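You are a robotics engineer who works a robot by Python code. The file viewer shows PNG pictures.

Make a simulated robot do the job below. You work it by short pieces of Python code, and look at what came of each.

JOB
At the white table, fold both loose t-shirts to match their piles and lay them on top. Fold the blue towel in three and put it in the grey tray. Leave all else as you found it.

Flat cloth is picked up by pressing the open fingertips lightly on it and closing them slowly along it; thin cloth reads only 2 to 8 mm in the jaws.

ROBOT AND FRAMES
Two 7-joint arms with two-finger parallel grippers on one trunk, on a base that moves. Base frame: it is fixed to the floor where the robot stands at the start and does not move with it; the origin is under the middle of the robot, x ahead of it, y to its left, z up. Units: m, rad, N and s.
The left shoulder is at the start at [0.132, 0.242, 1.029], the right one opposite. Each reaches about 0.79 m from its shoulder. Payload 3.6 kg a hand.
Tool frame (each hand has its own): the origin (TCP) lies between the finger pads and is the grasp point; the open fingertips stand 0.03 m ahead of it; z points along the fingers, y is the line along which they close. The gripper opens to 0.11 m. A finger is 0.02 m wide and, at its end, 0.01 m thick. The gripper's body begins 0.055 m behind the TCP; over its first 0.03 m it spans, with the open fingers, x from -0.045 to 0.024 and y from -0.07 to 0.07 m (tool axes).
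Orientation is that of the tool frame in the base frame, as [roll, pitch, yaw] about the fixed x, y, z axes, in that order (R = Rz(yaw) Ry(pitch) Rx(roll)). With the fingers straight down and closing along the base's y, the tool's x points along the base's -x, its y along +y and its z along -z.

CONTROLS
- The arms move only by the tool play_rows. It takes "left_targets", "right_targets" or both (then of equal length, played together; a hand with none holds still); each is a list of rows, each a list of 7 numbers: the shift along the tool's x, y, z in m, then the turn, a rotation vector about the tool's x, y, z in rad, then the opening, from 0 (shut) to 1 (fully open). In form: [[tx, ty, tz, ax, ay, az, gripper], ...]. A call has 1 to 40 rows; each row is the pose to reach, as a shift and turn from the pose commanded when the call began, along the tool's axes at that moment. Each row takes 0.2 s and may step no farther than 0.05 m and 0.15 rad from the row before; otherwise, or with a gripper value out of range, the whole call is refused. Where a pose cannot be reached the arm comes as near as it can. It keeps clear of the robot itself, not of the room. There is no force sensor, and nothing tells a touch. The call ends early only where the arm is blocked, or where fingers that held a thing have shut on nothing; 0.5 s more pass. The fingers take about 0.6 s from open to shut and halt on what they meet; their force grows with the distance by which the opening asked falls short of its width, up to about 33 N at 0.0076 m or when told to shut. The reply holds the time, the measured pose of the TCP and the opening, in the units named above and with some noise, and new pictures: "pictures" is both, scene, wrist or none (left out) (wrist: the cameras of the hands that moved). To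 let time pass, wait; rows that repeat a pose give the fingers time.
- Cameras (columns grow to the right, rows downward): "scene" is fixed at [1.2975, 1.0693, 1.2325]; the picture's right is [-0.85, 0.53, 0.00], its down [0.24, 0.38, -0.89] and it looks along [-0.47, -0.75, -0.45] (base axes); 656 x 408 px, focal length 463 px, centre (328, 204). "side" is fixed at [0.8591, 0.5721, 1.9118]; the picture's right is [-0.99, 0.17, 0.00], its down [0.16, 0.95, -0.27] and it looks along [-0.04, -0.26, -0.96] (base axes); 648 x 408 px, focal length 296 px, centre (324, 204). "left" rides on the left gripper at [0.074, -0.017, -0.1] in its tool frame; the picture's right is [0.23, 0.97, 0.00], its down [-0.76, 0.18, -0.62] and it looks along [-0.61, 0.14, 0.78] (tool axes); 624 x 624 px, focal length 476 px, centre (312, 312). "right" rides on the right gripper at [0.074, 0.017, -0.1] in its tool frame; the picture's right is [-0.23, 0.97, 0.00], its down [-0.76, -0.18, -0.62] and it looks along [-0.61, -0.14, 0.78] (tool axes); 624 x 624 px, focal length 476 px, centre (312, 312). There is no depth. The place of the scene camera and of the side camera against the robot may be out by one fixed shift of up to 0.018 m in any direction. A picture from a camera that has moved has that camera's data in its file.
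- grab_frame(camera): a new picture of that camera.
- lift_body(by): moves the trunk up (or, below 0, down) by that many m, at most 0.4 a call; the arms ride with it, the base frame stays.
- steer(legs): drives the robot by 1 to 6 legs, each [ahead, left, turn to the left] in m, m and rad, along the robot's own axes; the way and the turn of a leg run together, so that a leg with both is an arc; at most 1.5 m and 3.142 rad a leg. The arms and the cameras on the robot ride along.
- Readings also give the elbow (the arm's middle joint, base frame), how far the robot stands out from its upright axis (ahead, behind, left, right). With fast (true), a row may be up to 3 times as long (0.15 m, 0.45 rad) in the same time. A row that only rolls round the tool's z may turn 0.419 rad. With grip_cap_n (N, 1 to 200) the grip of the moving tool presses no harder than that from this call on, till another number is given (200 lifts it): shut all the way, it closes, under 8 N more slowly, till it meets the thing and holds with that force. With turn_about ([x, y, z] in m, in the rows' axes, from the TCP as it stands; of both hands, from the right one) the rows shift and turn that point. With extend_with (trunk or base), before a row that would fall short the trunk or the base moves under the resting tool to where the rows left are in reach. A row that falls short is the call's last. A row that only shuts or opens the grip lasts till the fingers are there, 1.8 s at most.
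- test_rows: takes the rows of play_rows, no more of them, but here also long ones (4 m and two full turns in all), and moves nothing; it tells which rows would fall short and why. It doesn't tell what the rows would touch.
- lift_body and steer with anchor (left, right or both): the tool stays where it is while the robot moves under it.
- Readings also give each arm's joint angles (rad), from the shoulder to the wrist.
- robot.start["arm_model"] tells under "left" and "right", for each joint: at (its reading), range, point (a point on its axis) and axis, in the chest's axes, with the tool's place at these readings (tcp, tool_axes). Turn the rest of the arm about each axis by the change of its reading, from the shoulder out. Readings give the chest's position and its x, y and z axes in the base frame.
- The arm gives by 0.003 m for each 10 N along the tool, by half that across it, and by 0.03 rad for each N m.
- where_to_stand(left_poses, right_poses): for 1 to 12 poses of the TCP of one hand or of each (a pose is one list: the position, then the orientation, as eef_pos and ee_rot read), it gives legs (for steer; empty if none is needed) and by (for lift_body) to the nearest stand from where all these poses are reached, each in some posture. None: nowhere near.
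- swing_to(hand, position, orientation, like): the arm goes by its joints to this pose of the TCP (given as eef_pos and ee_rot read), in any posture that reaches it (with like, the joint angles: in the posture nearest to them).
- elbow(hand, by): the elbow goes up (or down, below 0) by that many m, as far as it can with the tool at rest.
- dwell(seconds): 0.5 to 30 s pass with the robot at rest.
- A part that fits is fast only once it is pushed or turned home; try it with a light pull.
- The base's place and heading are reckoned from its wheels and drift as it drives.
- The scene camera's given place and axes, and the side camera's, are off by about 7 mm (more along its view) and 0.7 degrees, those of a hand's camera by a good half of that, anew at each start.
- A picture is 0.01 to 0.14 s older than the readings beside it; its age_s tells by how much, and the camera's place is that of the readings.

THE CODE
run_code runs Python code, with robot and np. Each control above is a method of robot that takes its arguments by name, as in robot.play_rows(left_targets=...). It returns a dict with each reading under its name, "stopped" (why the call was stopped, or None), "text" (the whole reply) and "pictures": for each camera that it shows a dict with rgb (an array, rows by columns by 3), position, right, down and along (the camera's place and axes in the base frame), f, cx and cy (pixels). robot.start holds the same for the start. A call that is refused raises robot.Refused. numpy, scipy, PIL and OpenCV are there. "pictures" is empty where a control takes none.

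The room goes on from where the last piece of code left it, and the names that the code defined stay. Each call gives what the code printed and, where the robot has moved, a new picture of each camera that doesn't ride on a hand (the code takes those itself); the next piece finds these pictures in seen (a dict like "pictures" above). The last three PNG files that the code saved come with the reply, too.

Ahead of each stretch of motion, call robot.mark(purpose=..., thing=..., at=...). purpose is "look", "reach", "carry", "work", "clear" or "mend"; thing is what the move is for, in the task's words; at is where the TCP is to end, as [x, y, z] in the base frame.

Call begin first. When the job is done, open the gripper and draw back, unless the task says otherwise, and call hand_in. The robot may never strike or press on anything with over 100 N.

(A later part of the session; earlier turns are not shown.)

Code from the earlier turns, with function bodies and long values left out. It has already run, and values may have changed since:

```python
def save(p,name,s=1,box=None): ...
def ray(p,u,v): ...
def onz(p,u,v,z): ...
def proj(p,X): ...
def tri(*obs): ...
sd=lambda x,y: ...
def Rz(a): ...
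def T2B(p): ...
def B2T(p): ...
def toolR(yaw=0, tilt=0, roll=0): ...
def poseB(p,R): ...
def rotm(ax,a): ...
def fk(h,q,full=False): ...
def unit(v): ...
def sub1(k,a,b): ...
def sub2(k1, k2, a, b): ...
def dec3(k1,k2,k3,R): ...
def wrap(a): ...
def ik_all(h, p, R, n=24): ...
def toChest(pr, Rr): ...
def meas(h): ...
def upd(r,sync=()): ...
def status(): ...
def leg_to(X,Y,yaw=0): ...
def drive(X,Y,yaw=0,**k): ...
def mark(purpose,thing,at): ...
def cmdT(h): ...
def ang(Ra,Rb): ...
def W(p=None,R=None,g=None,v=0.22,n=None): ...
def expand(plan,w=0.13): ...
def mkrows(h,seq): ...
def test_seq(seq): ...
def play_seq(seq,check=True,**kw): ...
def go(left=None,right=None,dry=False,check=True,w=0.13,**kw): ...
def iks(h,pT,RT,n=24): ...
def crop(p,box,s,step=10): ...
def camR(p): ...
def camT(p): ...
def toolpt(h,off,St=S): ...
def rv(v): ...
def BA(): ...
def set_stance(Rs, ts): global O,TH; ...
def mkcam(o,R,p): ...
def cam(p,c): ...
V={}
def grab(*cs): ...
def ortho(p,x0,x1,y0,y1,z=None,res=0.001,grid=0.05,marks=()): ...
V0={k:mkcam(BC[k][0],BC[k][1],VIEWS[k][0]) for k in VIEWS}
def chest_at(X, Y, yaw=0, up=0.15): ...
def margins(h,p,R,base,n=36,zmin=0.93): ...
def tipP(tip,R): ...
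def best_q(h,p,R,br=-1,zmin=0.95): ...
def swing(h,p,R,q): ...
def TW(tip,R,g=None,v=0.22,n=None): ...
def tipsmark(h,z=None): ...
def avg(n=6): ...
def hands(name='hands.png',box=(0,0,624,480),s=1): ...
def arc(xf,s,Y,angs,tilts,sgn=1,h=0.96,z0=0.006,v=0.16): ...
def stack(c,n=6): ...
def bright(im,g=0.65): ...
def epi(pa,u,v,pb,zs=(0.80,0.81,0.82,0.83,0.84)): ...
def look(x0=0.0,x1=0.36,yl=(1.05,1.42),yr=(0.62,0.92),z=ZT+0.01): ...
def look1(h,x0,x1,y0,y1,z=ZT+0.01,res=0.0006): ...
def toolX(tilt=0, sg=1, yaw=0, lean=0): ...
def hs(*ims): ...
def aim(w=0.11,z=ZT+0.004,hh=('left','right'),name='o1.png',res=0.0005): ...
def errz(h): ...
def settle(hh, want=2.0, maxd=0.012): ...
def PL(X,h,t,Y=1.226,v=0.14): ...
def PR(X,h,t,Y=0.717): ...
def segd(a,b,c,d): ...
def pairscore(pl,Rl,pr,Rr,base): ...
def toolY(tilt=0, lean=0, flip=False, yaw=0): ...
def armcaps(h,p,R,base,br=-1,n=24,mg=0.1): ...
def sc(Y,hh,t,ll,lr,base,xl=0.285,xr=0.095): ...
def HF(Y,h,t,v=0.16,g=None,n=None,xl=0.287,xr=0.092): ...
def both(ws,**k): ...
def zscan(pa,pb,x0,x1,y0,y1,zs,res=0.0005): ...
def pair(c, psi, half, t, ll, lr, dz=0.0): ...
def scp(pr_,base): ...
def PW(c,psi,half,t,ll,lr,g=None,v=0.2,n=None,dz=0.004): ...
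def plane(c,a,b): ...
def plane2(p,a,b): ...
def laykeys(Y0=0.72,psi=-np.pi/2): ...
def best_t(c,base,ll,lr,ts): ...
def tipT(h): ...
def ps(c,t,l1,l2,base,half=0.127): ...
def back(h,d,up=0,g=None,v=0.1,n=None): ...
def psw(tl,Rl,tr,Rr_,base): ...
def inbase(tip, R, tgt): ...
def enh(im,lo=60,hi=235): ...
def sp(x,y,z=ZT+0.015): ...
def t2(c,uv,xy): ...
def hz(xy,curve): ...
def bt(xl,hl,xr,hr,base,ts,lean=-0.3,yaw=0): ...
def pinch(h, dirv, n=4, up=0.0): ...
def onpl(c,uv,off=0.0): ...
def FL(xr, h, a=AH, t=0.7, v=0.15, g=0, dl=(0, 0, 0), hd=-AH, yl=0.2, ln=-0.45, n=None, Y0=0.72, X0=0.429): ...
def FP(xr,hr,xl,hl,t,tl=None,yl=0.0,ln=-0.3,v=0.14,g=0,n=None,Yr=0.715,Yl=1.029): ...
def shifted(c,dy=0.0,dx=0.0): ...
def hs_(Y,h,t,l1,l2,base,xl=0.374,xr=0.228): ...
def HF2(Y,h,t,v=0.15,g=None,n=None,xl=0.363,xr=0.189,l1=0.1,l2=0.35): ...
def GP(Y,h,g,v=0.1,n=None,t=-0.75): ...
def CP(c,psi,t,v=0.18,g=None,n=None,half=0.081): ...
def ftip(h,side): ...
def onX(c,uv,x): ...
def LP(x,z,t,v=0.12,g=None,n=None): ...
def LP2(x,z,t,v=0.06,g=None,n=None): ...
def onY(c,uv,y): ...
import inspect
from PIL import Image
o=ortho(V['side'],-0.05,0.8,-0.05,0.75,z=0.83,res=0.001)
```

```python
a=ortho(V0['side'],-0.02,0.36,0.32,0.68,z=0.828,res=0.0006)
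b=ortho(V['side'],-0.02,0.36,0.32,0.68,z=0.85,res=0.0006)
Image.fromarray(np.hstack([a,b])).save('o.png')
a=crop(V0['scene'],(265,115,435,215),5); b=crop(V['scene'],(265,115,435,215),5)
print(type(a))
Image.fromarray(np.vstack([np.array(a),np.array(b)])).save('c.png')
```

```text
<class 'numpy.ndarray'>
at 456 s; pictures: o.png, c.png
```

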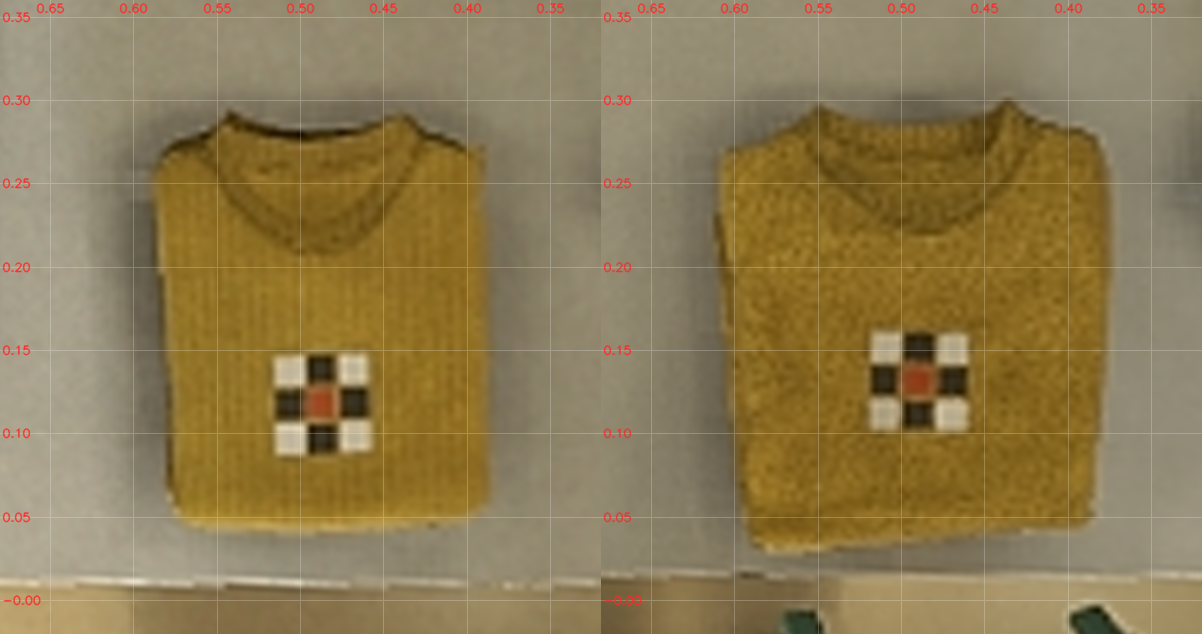

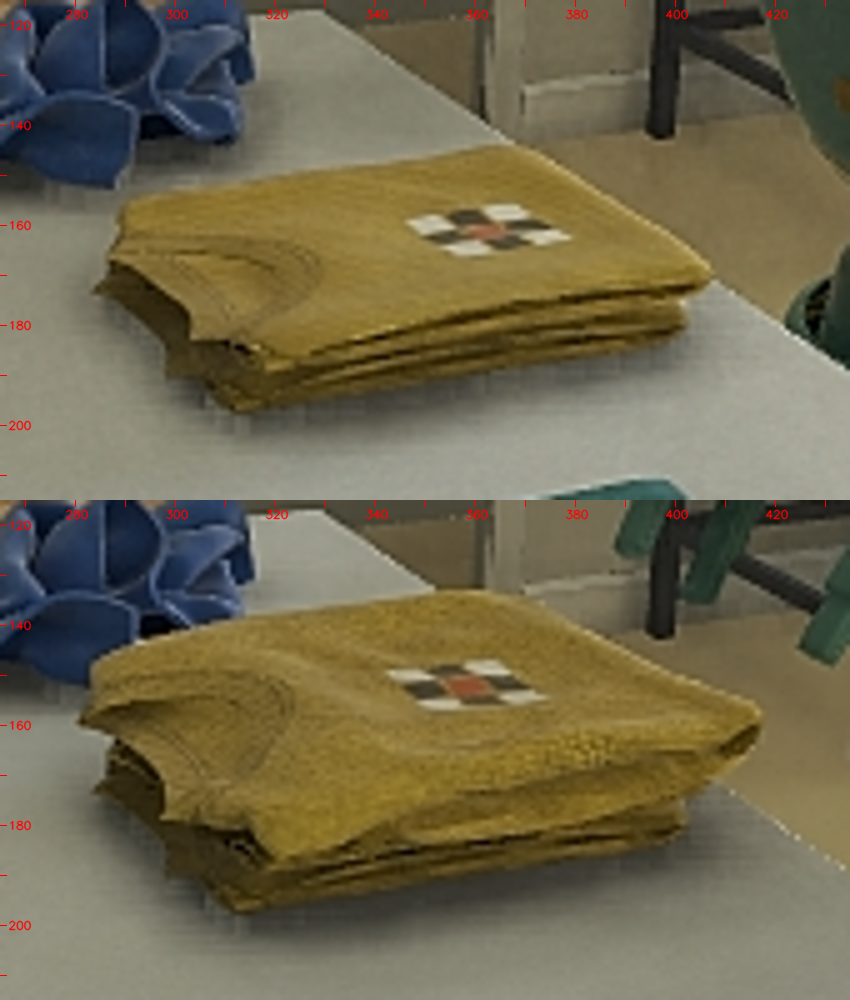

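```python
Rl=toolX(0.15,-1,0,0.22); Rr=toolX(0.15,1,0,0.22)
print(np.round(Rl,2)); print(np.round(Rr,2))
g=0.68
L=[TW([0.06,0.640,0.905],toolX(0.45,-1,0,0.15),0.5,0.25),TW([0.18,0.642,0.875],Rl,g,0.25),TW([0.205,0.638,0.829],Rl,g,0.12)]
Rt=[TW([0.06,0.350,0.905],toolX(0.45,1,0,0.25),0.5,0.25),TW([0.18,0.348,0.88],Rr,g,0.25),TW([0.21,0.352,0.837],Rr,g,0.12)]
r=both(list(zip(L,Rt)),dry=True)
print(r)
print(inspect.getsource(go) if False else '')
```

```text
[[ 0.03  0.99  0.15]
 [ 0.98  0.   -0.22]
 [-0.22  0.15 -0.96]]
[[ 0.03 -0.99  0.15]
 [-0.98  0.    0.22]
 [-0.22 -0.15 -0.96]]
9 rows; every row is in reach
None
at 456 s; pictures: scene, side
```

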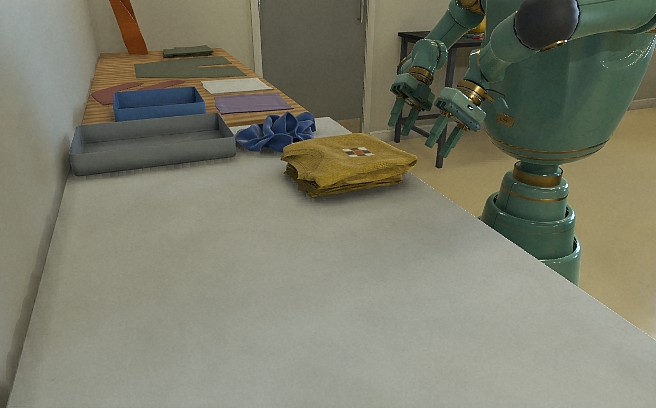

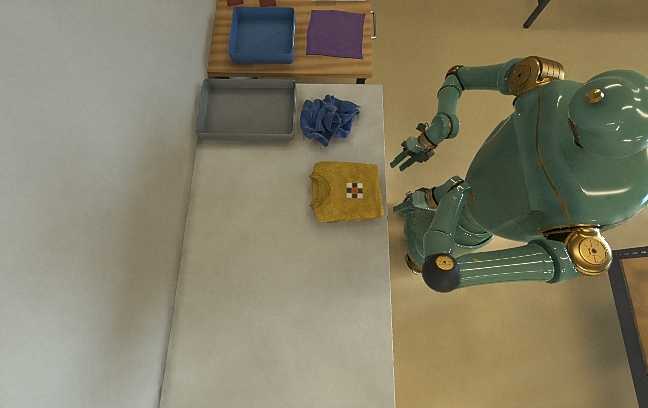

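```python
Rl=toolX(0.04,-1,0,0.22); Rr=toolX(0.08,1,0,0.22)
L=[TW([0.06,0.635,0.905],toolX(0.40,-1,0,0.15),0.5,0.25),TW([0.18,0.642,0.875],Rl,g,0.25),TW([0.205,0.636,0.828],Rl,g,0.12)]
Rt=[TW([0.06,0.355,0.905],toolX(0.42,1,0,0.25),0.5,0.25),TW([0.18,0.348,0.88],Rr,g,0.25),TW([0.21,0.353,0.837],Rr,g,0.12)]
both(list(zip(L,Rt)),dry=True)
mark('reach','yellow t-shirt',[0.205,0.636,0.857])
both(list(zip(L,Rt)))
status()
hands()
```

```text
9 rows; every row is in reach
left T [0.2019 0.6429 0.8585] err [-1.8  0.7  1.2] z [ 0.04 -0.22 -0.98] y [1.   0.   0.04] gap 0.0748 q [ 1.53  0.29 -1.7   0.89  2.1  -1.36 -0.65]
right T [0.2059 0.3466 0.8673] err [-1.7  0.4  1.1] z [ 0.08  0.22 -0.97] y [-1.   -0.   -0.08] gap 0.0746 q [ 1.14  0.3  -0.78  1.02  1.55 -1.86 -0.54]
base T [-0.4214  0.5062] 0.013 chest [-0.368   0.5087  1.185 ] pitch 0.15 t 458.5
at 459 s; pictures: scene, side, hands.png
```

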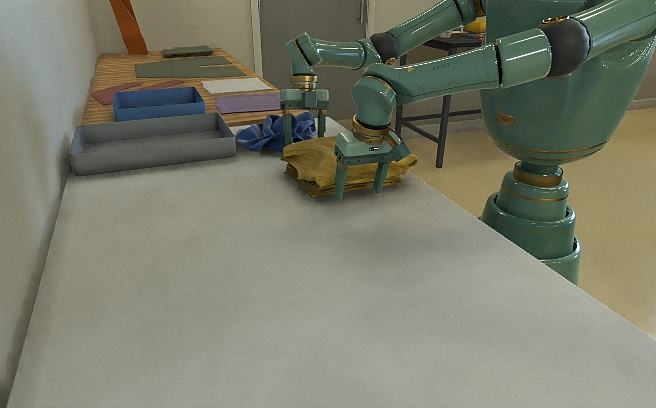

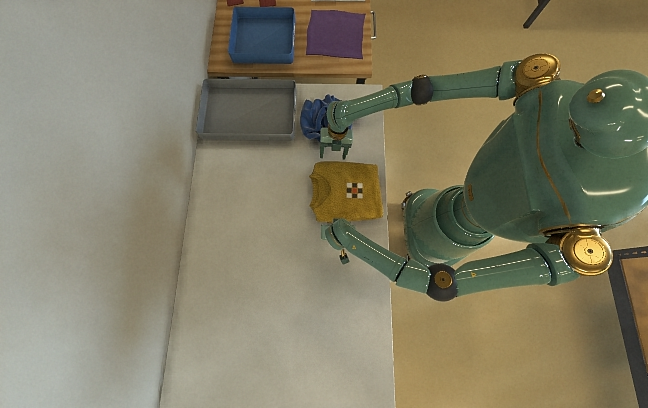

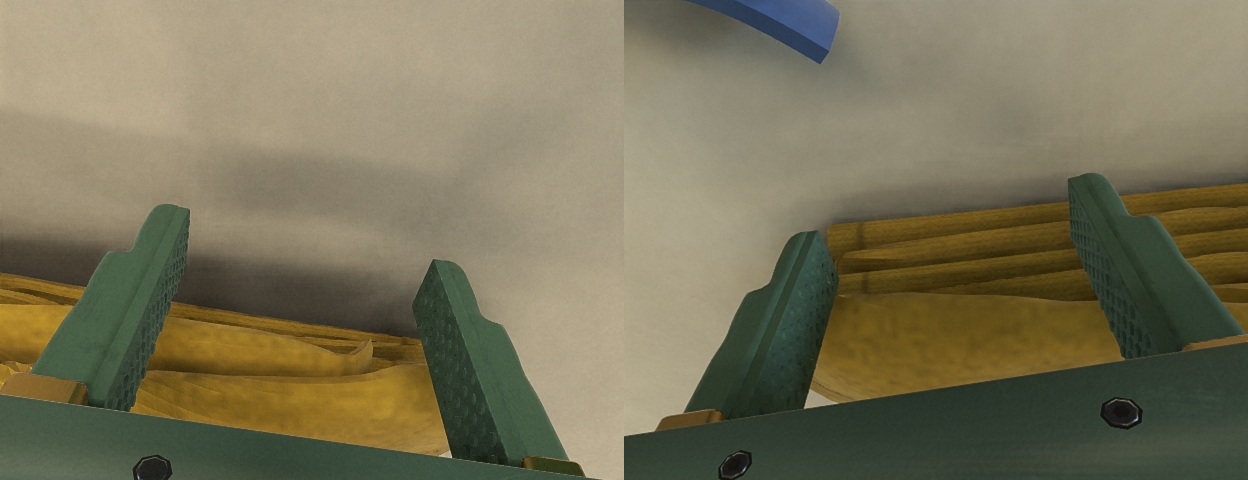

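```python
mark('work','yellow t-shirt',[0.205,0.604,0.858])
both([(TW([0.207,0.597,0.829],Rl,g,0.04),TW([0.211,0.391,0.838],Rr,g,0.04))])
status()
hands(box=(0,0,624,624))
stack('side',4); stack('scene',4)
b=ortho(V['side'],-0.02,0.36,0.32,0.68,z=0.85,res=0.0006)
Image.fromarray(b).save('o.png')
Image.fromarray(np.array(crop(V['scene'],(265,105,435,205),6))).save('c.png')
```

```text
left T [0.2047 0.6057 0.8587] err [-0.7  2.3  0.4] z [ 0.04 -0.21 -0.98] y [1.   0.   0.04] gap 0.0748 q [ 1.52  0.19 -1.7   0.8   2.1  -1.38 -0.62]
right T [0.2068 0.3835 0.8688] err [-2.  -0.6  1.6] z [ 0.08  0.22 -0.97] y [-1.   -0.   -0.08] gap 0.0745 q [ 1.17  0.22 -0.81  0.98  1.52 -1.85 -0.5 ]
base T [-0.4214  0.5062] 0.013 chest [-0.368   0.5087  1.1849] pitch 0.15 t 460.0
noise 2.12
noise 1.91
at 461 s; pictures: scene, side, hands.png, o.png, c.png
```

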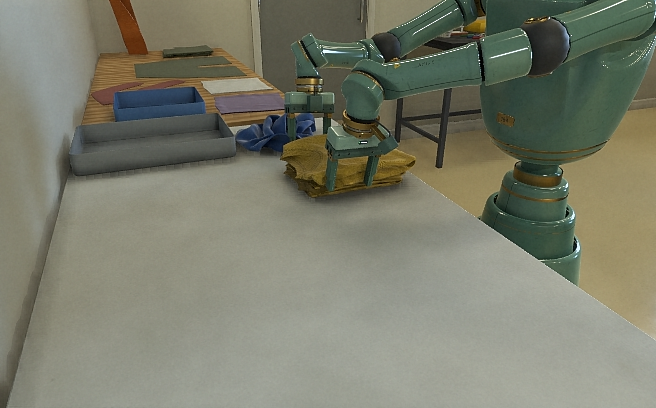

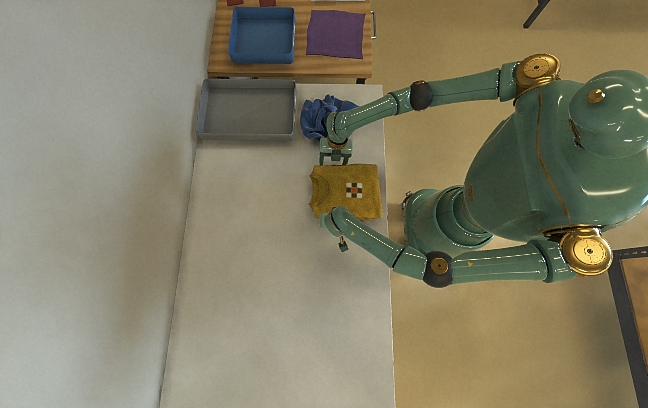

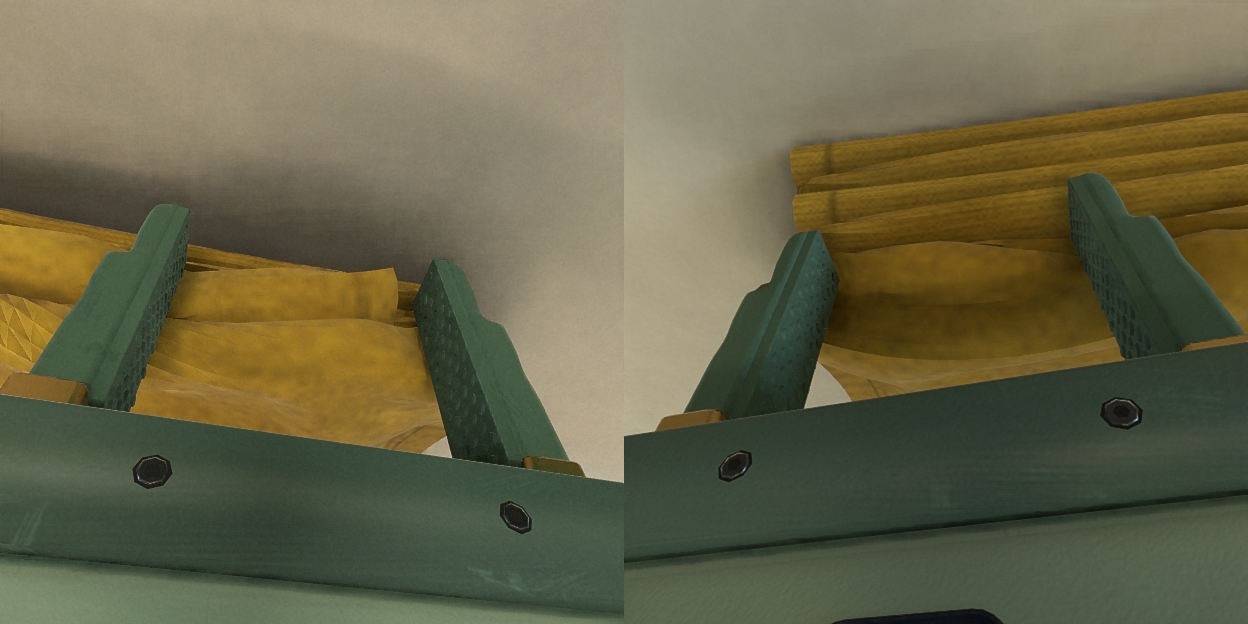

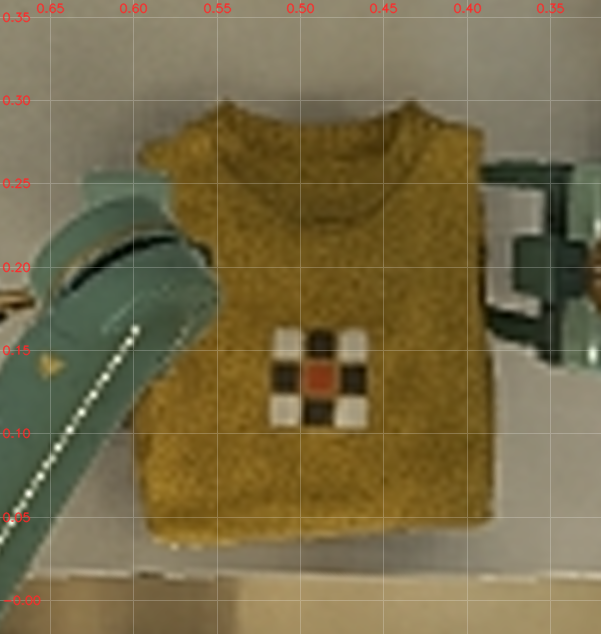

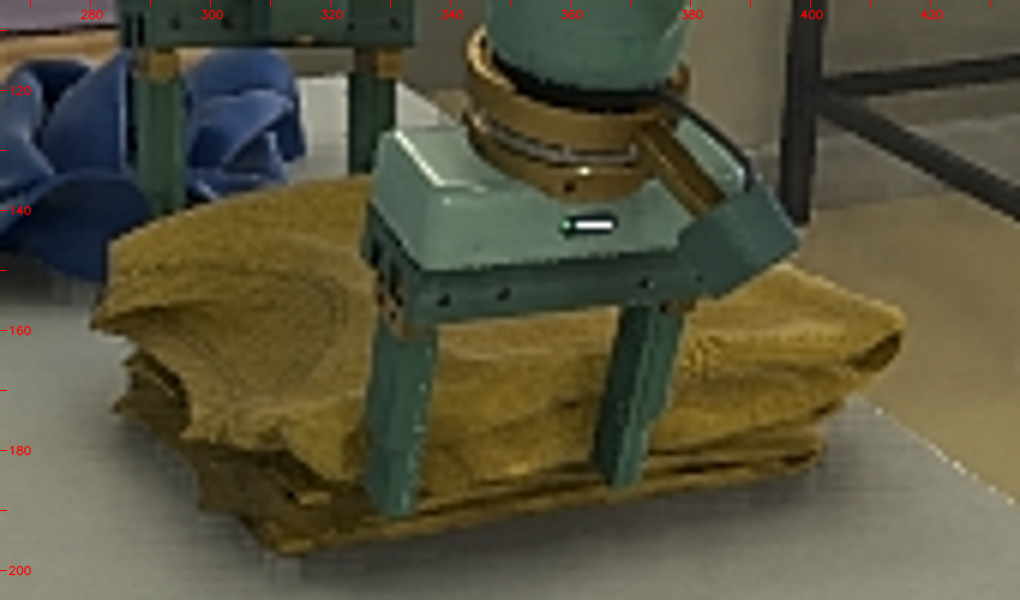

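```python
both([(TW([0.207,0.592,0.832],Rl,g,0.03),TW([0.211,0.397,0.840],Rr,g,0.03))])
mark('clear','yellow t-shirt',[0.15,0.68,0.95])
Rr2=toolX(0.25,1,0,-0.35)
ws=[(TW([0.205,0.63,0.838],Rl,g,0.12),TW([0.21,0.36,0.85],Rr,g,0.12)),
    (TW([0.13,0.70,0.93],toolX(0.3,-1,0,0.1),0.4,0.22),TW([0.20,0.31,0.95],toolX(0.2,1,0,-0.15),0.45,0.22))]
both(ws,dry=True)
both(ws)
status()
hands(box=(0,0,624,624))
stack('side',4); stack('scene',4)
b=ortho(V['side'],-0.02,0.36,0.32,0.68,z=0.85,res=0.0006)
Image.fromarray(b).save('o.png')
Image.fromarray(np.array(crop(V['scene'],(265,105,435,205),6))).save('c.png')
```

```text
6 rows; every row is in reach
left T [0.1199 0.7033 0.9594] err [-1.2  0.6  0.9] z [ 0.29 -0.1  -0.95] y [ 0.96 -0.    0.29] gap 0.0445 q [ 1.84  0.75 -1.87  1.8   1.75 -1.31 -0.12]
right T [0.192  0.3162 0.9804] err [-1.8  2.   1.3] z [ 0.2  -0.15 -0.97] y [-0.98  0.   -0.2 ] gap 0.0492 q [ 1.33  0.4  -0.96  1.35  1.7  -2.34  0.01]
base T [-0.4214  0.5062] 0.013 chest [-0.3682  0.5088  1.1854] pitch 0.15 t 464.1
noise 2.12
noise 1.9
at 464 s; pictures: scene, side, hands.png, o.png, c.png
```

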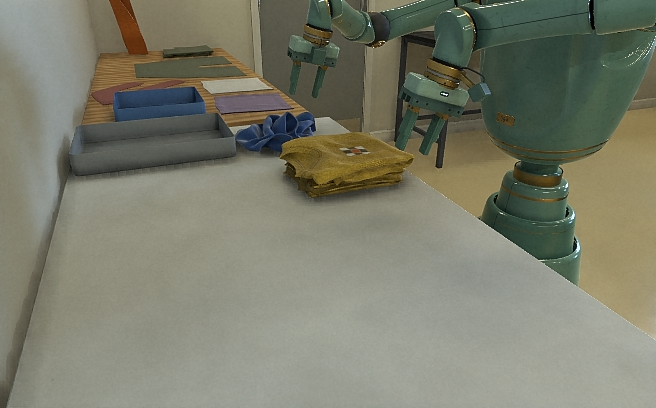

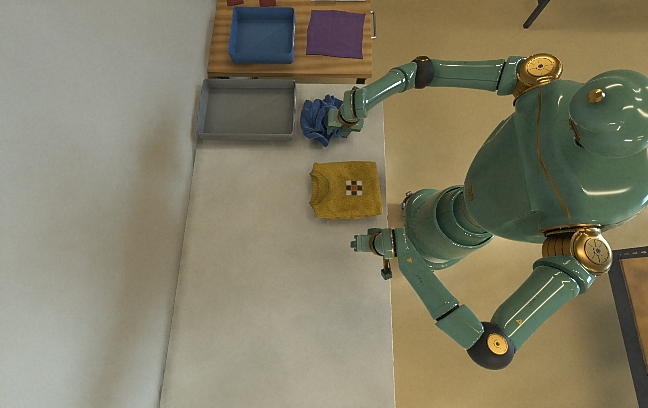

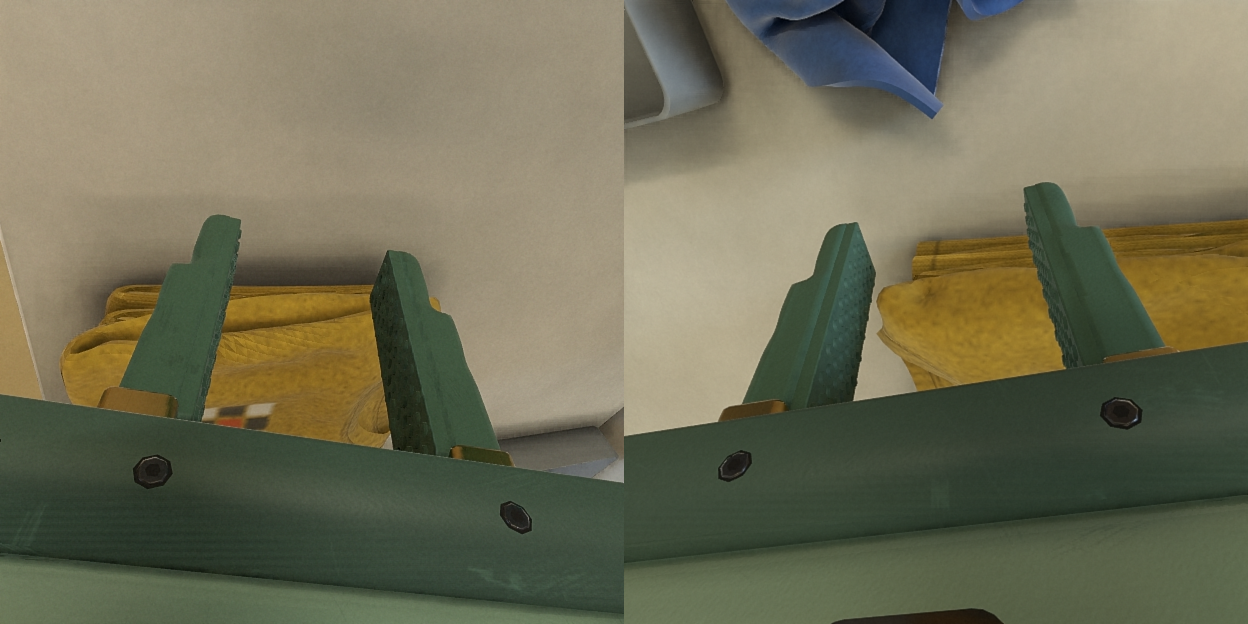

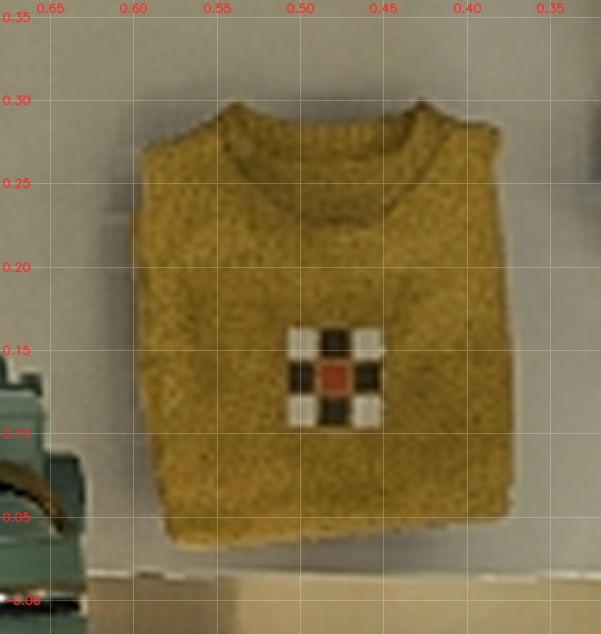

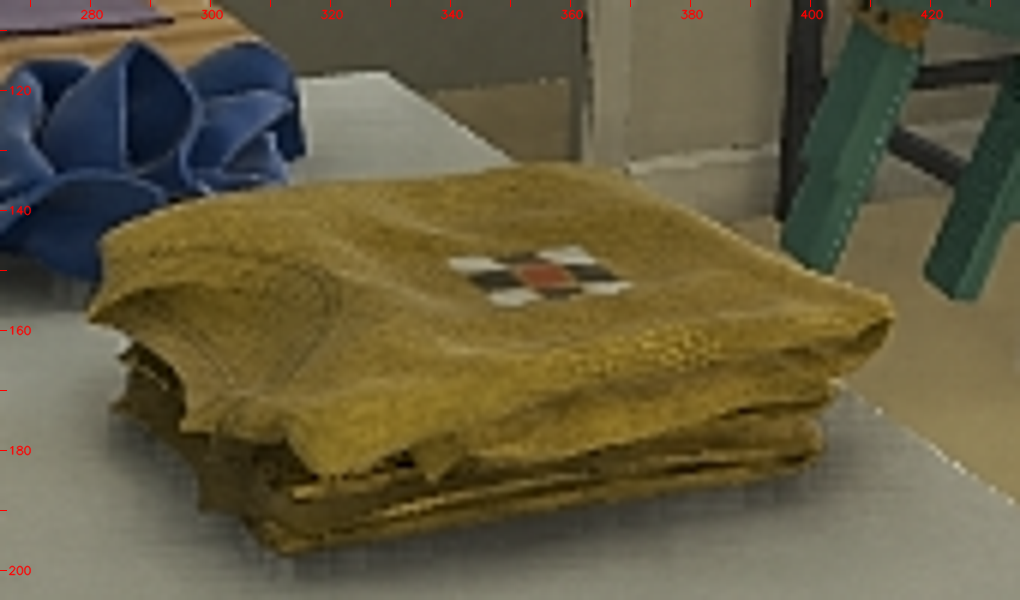

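```python
a=bright(ortho(V0['side'],0.05,0.40,0.02,0.36,z=0.83,res=0.0005))
Image.fromarray(np.array(a)).save('o.png')
Image.fromarray(np.array(bright(np.array(crop(V0['scene'],(225,100,330,165),10))))).save('c.png')
stack('right',4); T1=V['right']
Image.fromarray(np.array(bright(np.array(crop(T1,(80,0,420,160),4,20))))).save('r.png')
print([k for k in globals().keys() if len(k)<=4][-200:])
```

```text
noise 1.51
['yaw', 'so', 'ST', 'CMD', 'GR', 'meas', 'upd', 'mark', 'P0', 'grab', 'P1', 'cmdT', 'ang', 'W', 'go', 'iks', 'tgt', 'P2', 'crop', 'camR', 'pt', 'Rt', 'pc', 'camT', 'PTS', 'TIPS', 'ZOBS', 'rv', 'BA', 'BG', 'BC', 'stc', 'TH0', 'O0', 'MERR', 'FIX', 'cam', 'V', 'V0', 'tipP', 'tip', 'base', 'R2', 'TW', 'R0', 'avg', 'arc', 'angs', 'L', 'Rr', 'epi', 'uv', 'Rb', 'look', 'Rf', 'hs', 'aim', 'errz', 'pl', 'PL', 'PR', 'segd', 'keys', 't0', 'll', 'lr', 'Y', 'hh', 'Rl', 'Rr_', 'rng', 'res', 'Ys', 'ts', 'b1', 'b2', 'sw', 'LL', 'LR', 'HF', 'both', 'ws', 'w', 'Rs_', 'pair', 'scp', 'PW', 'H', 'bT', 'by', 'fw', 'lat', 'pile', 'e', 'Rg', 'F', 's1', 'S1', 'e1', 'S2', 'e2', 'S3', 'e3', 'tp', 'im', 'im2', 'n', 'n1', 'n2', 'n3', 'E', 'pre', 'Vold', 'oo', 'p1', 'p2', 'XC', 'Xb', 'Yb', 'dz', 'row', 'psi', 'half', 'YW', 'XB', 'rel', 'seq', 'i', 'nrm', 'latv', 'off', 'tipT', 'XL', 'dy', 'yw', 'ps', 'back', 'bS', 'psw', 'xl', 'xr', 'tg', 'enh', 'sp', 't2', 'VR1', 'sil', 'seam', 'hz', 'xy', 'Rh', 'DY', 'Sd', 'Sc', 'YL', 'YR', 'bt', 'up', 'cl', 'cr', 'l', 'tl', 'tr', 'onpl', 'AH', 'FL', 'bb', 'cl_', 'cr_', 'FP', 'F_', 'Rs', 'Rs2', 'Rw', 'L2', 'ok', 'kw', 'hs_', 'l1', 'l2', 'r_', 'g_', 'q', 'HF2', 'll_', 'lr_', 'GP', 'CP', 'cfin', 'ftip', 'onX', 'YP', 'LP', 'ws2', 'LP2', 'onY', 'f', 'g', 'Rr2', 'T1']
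at 464 s; pictures: o.png, c.png, r.png
```

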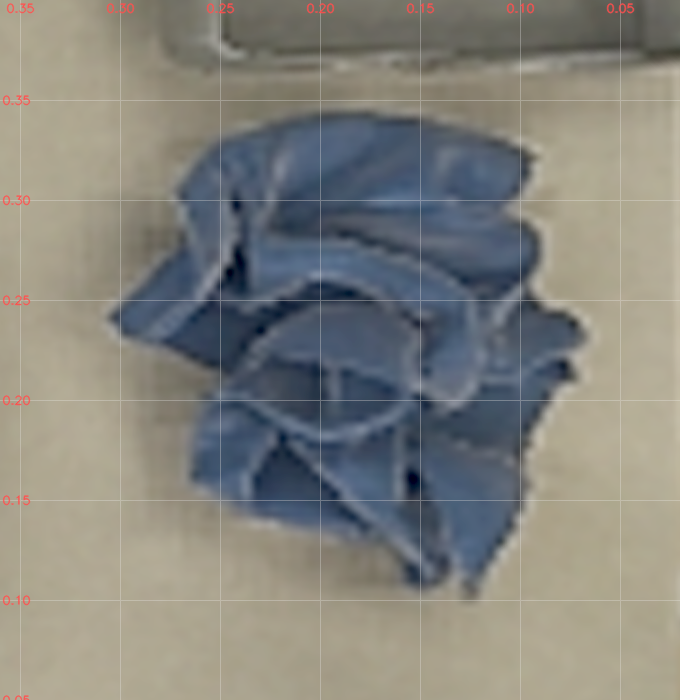

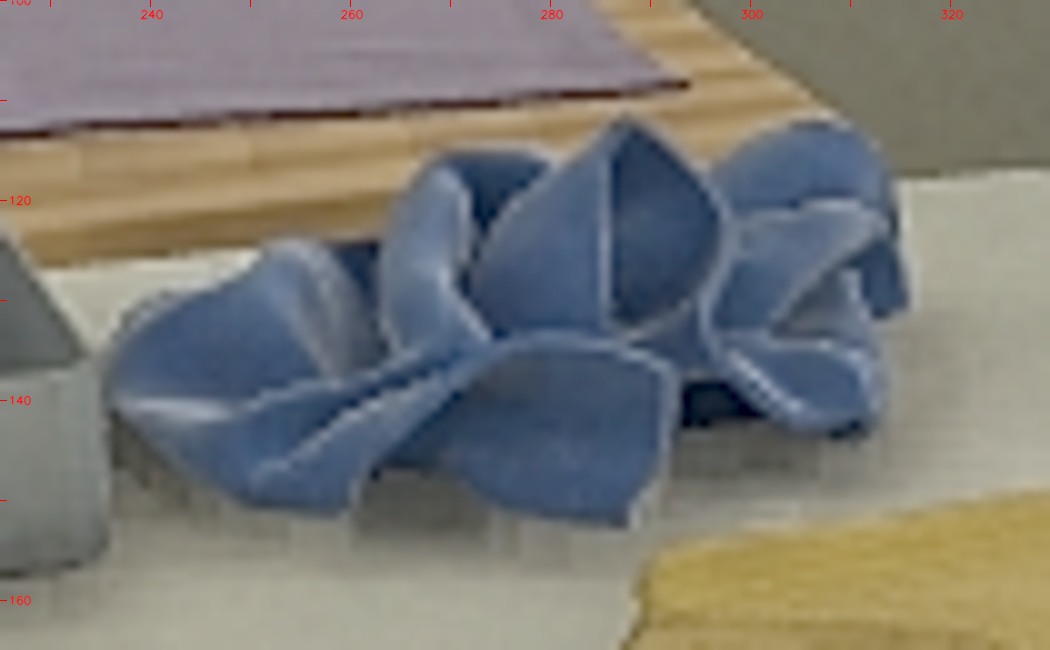

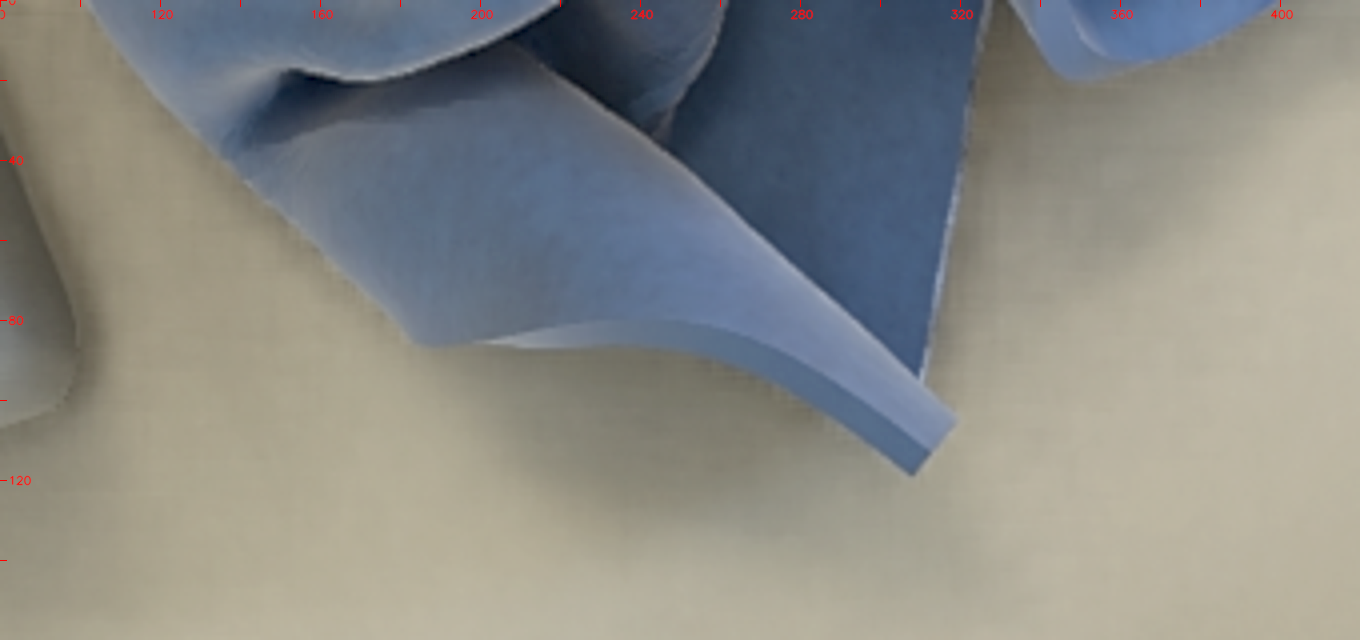

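```python
print(tri((T1,313,112),(V0['scene'],291.5,137)))
print(tri((T1,186,86),(V0['scene'],250,147)))
print(tri((T1,186,86),(V0['scene'],260,151)))
for z in (0.80,0.82,0.84,0.86): print(z,np.round(onz(T1,313,112,z),3), np.round(proj(V0['scene'],onz(T1,313,112,z)),1),np.round(proj(V0['side'],onz(T1,313,112,z)),1))
for z in (0.86,0.88,0.90): 
    p=onz(V0['scene'],287.5,111.5,z); print(z,np.round(p,3),np.round(proj(V0['side'],p),1))
Image.fromarray(np.array(bright(np.array(crop(V0['side'],(292,86,368,152),12))))).save('c.png')
print(robot.start['text'][:1500])
```

```text
(array([0.225 , 0.2905, 0.8426]), [0.0019, 0.0019])
(array([0.318 , 0.2624, 0.8119]), [0.015, 0.015])
(array([0.3059, 0.267 , 0.8069]), [0.0012, 0.0012])
0.8 [0.235 0.296 0.8  ] [289.8 153.9] [327.  148.4]
0.82 [0.229 0.294 0.82 ] [291.3 146.1] [328.5 145.6]
0.84 [0.224 0.291 0.84 ] [292.8 138.2] [329.9 142.7]
0.86 [0.218 0.289 0.86 ] [294.3 130.3] [331.5 139.7]
0.86 [0.178 0.105 0.86 ] [341.8  98.1]
0.88 [0.2   0.177 0.88 ] [336.4 111.1]
0.9 [0.223 0.249 0.9  ] [330.6 125. ]
t: 0.0
left_eef_pos: [0.3415, 0.0777, 1.018]
left_ee_rot: [-3.14, 0.005, -3.14]
left_finger_gap: 0.11
left_joint angles: [2.663, 0.504, -1.632, 2.224, 2.824, -1.719, 2.173]
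left_elbow: [0.3392, 0.3672, 1.2291]
right_eef_pos: [0.4224, -0.2403, 1.028]
right_ee_rot: [-3.138, 0.0, -3.138]
right_finger_gap: 0.11
right_joint angles: [2.377, 0.988, -1.461, 2.115, -1.943, 2.363, -2.812]
right_elbow: [0.304, -0.4857, 1.124]
trunk travel left (down, up): [-0.149, 0.614]
robot x, y, heading: [-0.0022, 0.0028, 0.003]
stands out: [0.47, 0.27, 0.43, 0.55]
chest position: [0.1135, -0.0001, 1.0354]
chest axes: [[0.9492, 0.0, -0.3147], [0.0, 1.0, 0.0001], [0.3147, -0.0001, 0.9492]]
at 464 s; pictures: c.png
```

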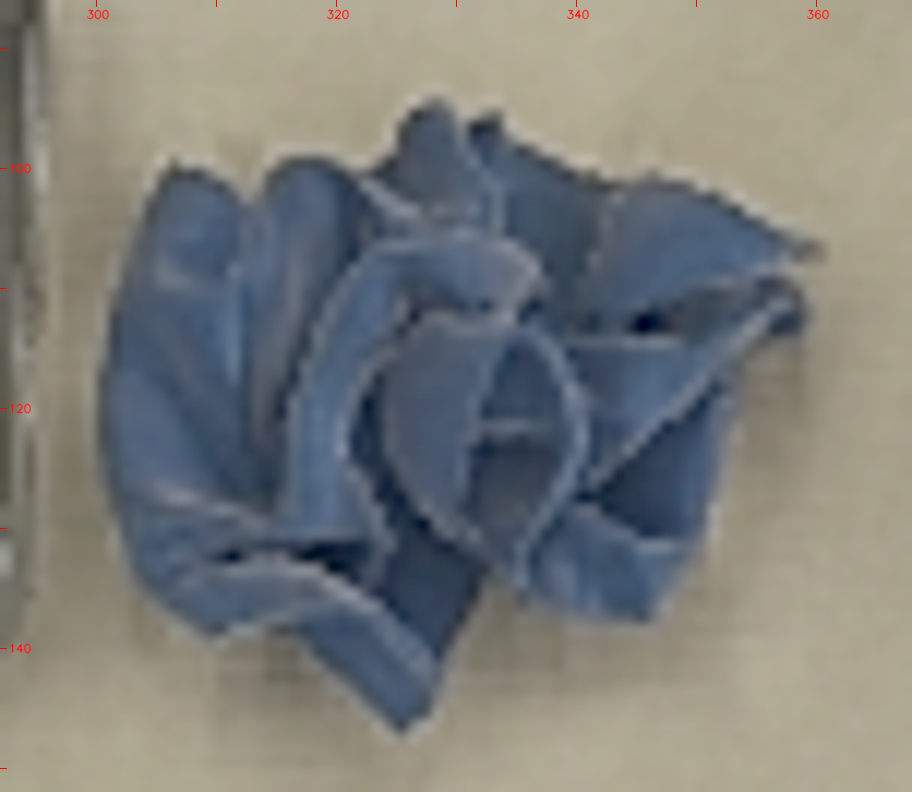

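```python
Ra=toolR(-0.42,0.12)
print(np.round(Ra,2))
ws=[TW([0.195,0.30,0.925],Ra,0.36,0.2)]
go(right=ws,dry=True)
```

```text
[[-0.91  0.41  0.11]
 [ 0.4   0.91 -0.05]
 [-0.12  0.   -0.99]]
16 rows; every row is in reach
at 464 s; pictures: scene, side
```

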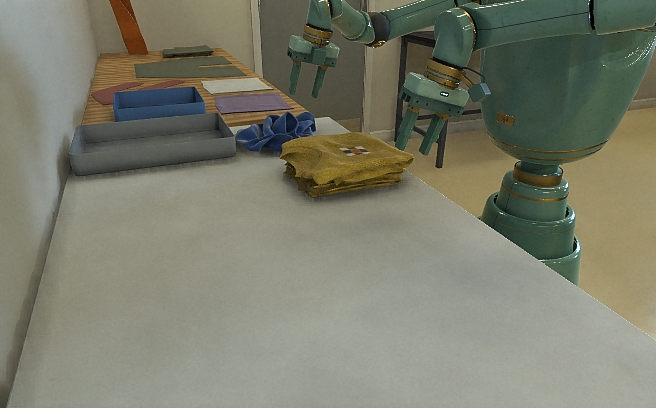

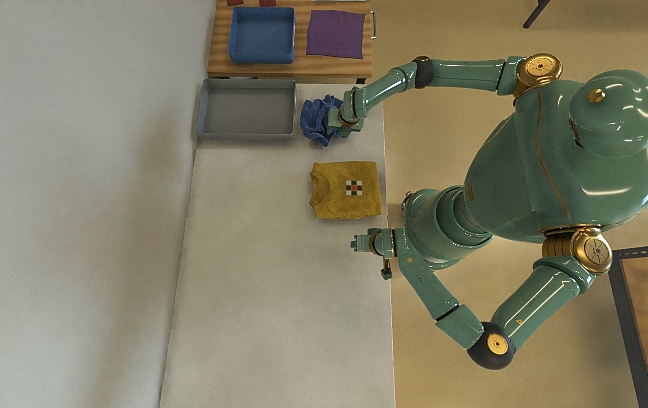

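```python
mark('reach','blue towel',[0.235,0.285,0.855])
go(right=ws)
status()
stack('right',3); T2=V['right']
Image.fromarray(np.array(bright(np.array(crop(T2,(0,0,624,480),2,40))))).save('r.png')
```

```text
left T [0.12   0.7033 0.9593] err [-1.1  0.5  0.8] z [ 0.29 -0.1  -0.95] y [ 0.96 -0.    0.29] gap 0.0445 q [ 1.84  0.75 -1.87  1.8   1.75 -1.31 -0.12]
right T [0.1899 0.3025 0.9567] err [-1.6  1.4  1.9] z [ 0.11 -0.05 -0.99] y [0.41 0.91 0.  ] gap 0.0402 q [ 1.37  0.47 -1.07  1.27  1.8  -2.14  1.83]
base T [-0.4214  0.5062] 0.013 chest [-0.368   0.5089  1.1858] pitch 0.149 t 467.7
noise 1.94
at 468 s; pictures: scene, side, r.png
```

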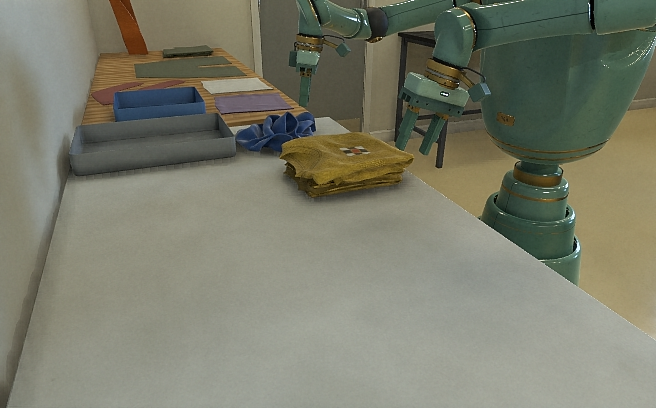

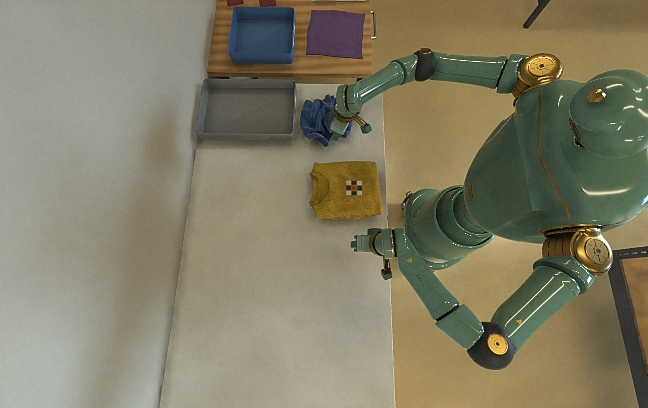

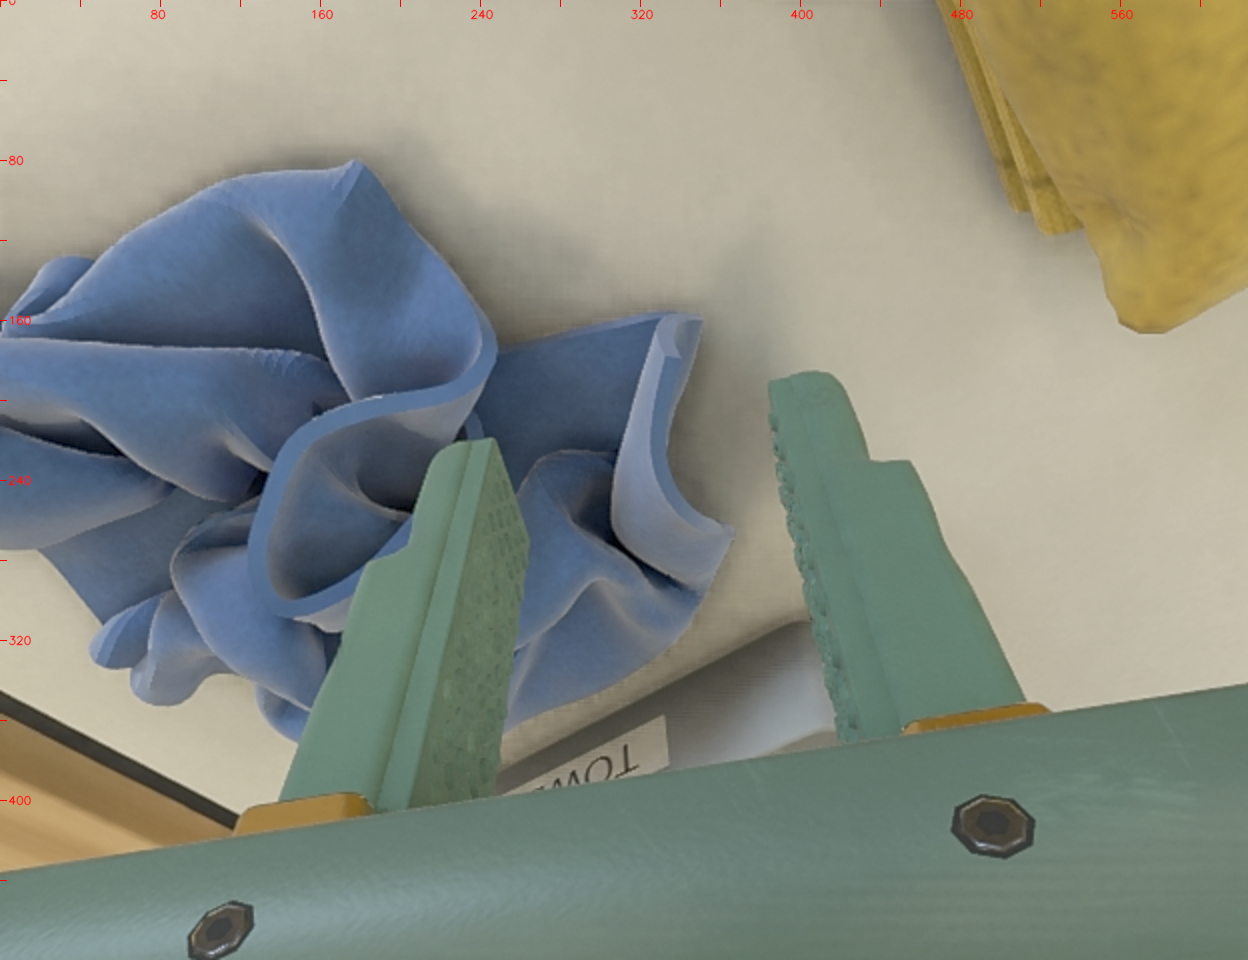

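```python
Image.fromarray(np.array(bright(np.array(crop(T2,(280,140,400,300),6,10))))).save('r.png')
print(tri((T1,311,115),(T2,336,178)))
print(tri((T1,186,86),(T2,365,268)))
for u,v in ((290,103),(270,91),(250,84),(230,83)):
    # epipolar match on the top edge in T2
    pts=[onz(T1,u,v,z) for z in (0.81,0.82,0.83,0.84,0.85)]
    print((u,v),[tuple(np.round(proj(T2,p)).astype(int)) for p in pts], np.round(pts[3],3))
print(np.round(onz(T2,349,158,0.80),3),np.round(onz(T2,349,158,0.81),3),np.round(onz(T2,250,177,0.80),3))
```

```text
(array([0.2241, 0.292 , 0.8418]), [0.0007, 0.0007])
(array([0.2939, 0.2664, 0.8248]), [0.0011, 0.0011])
(290, 103) [(np.int64(349), np.int64(179)), (np.int64(345), np.int64(185)), (np.int64(342), np.int64(192)), (np.int64(338), np.int64(199)), (np.int64(333), np.int64(207))] [0.234 0.285 0.84 ]
(270, 91) [(np.int64(346), np.int64(199)), (np.int64(343), np.int64(205)), (np.int64(339), np.int64(211)), (np.int64(336), np.int64(218)), (np.int64(332), np.int64(226))] [0.243 0.278 0.84 ]
(250, 84) [(np.int64(348), np.int64(216)), (np.int64(345), np.int64(222)), (np.int64(342), np.int64(228)), (np.int64(338), np.int64(235)), (np.int64(334), np.int64(242))] [0.253 0.273 0.84 ]
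(230, 83) [(np.int64(355), np.int64(231)), (np.int64(352), np.int64(237)), (np.int64(348), np.int64(243)), (np.int64(345), np.int64(249)), (np.int64(341), np.int64(256))] [0.263 0.27  0.84 ]
[0.239 0.293 0.8  ] [0.234 0.295 0.81 ] [0.214 0.241 0.8  ]
at 468 s; pictures: r.png
```

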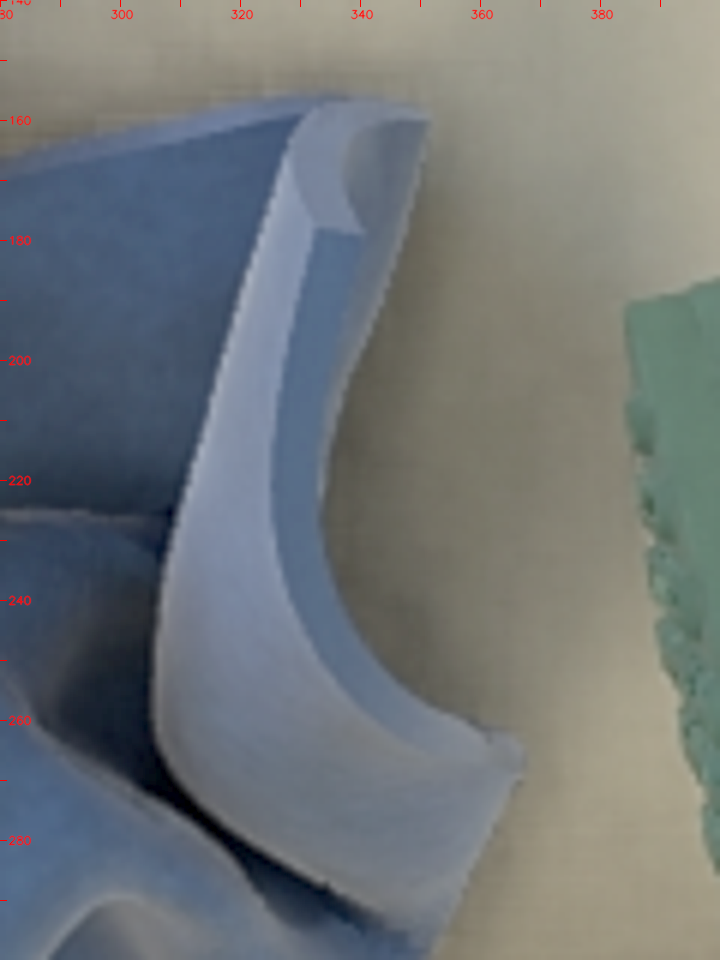

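```python
Rg=toolR(-0.68,0.33)
tp=np.array([0.2395,0.281,0.826])
ws=[TW(tp-0.055*Rg[:,2],Rg,0.3,0.15),TW(tp,Rg,0.3,0.08)]
go(right=ws,dry=True)
go(right=ws)
status()
stack('right',3); T3=V['right']
Image.fromarray(np.array(bright(np.array(crop(T3,(0,0,624,480),2,40))))).save('r.png')
```

```text
7 rows; every row is in reach
left T [0.1199 0.7033 0.9593] err [-1.2  0.6  0.8] z [ 0.29 -0.1  -0.95] y [ 0.96 -0.    0.29] gap 0.0445 q [ 1.84  0.75 -1.87  1.8   1.75 -1.31 -0.12]
right T [0.2302 0.2882 0.856 ] err [-1.5  1.4  1.6] z [ 0.25 -0.2  -0.95] y [0.63 0.78 0.  ] gap 0.0322 q [ 1.25  0.36 -1.14  1.03  1.29 -1.75  1.84]
base T [-0.4214  0.5062] 0.013 chest [-0.3681  0.509   1.1858] pitch 0.149 t 469.6
noise 2.9
at 470 s; pictures: scene, side, r.png
```

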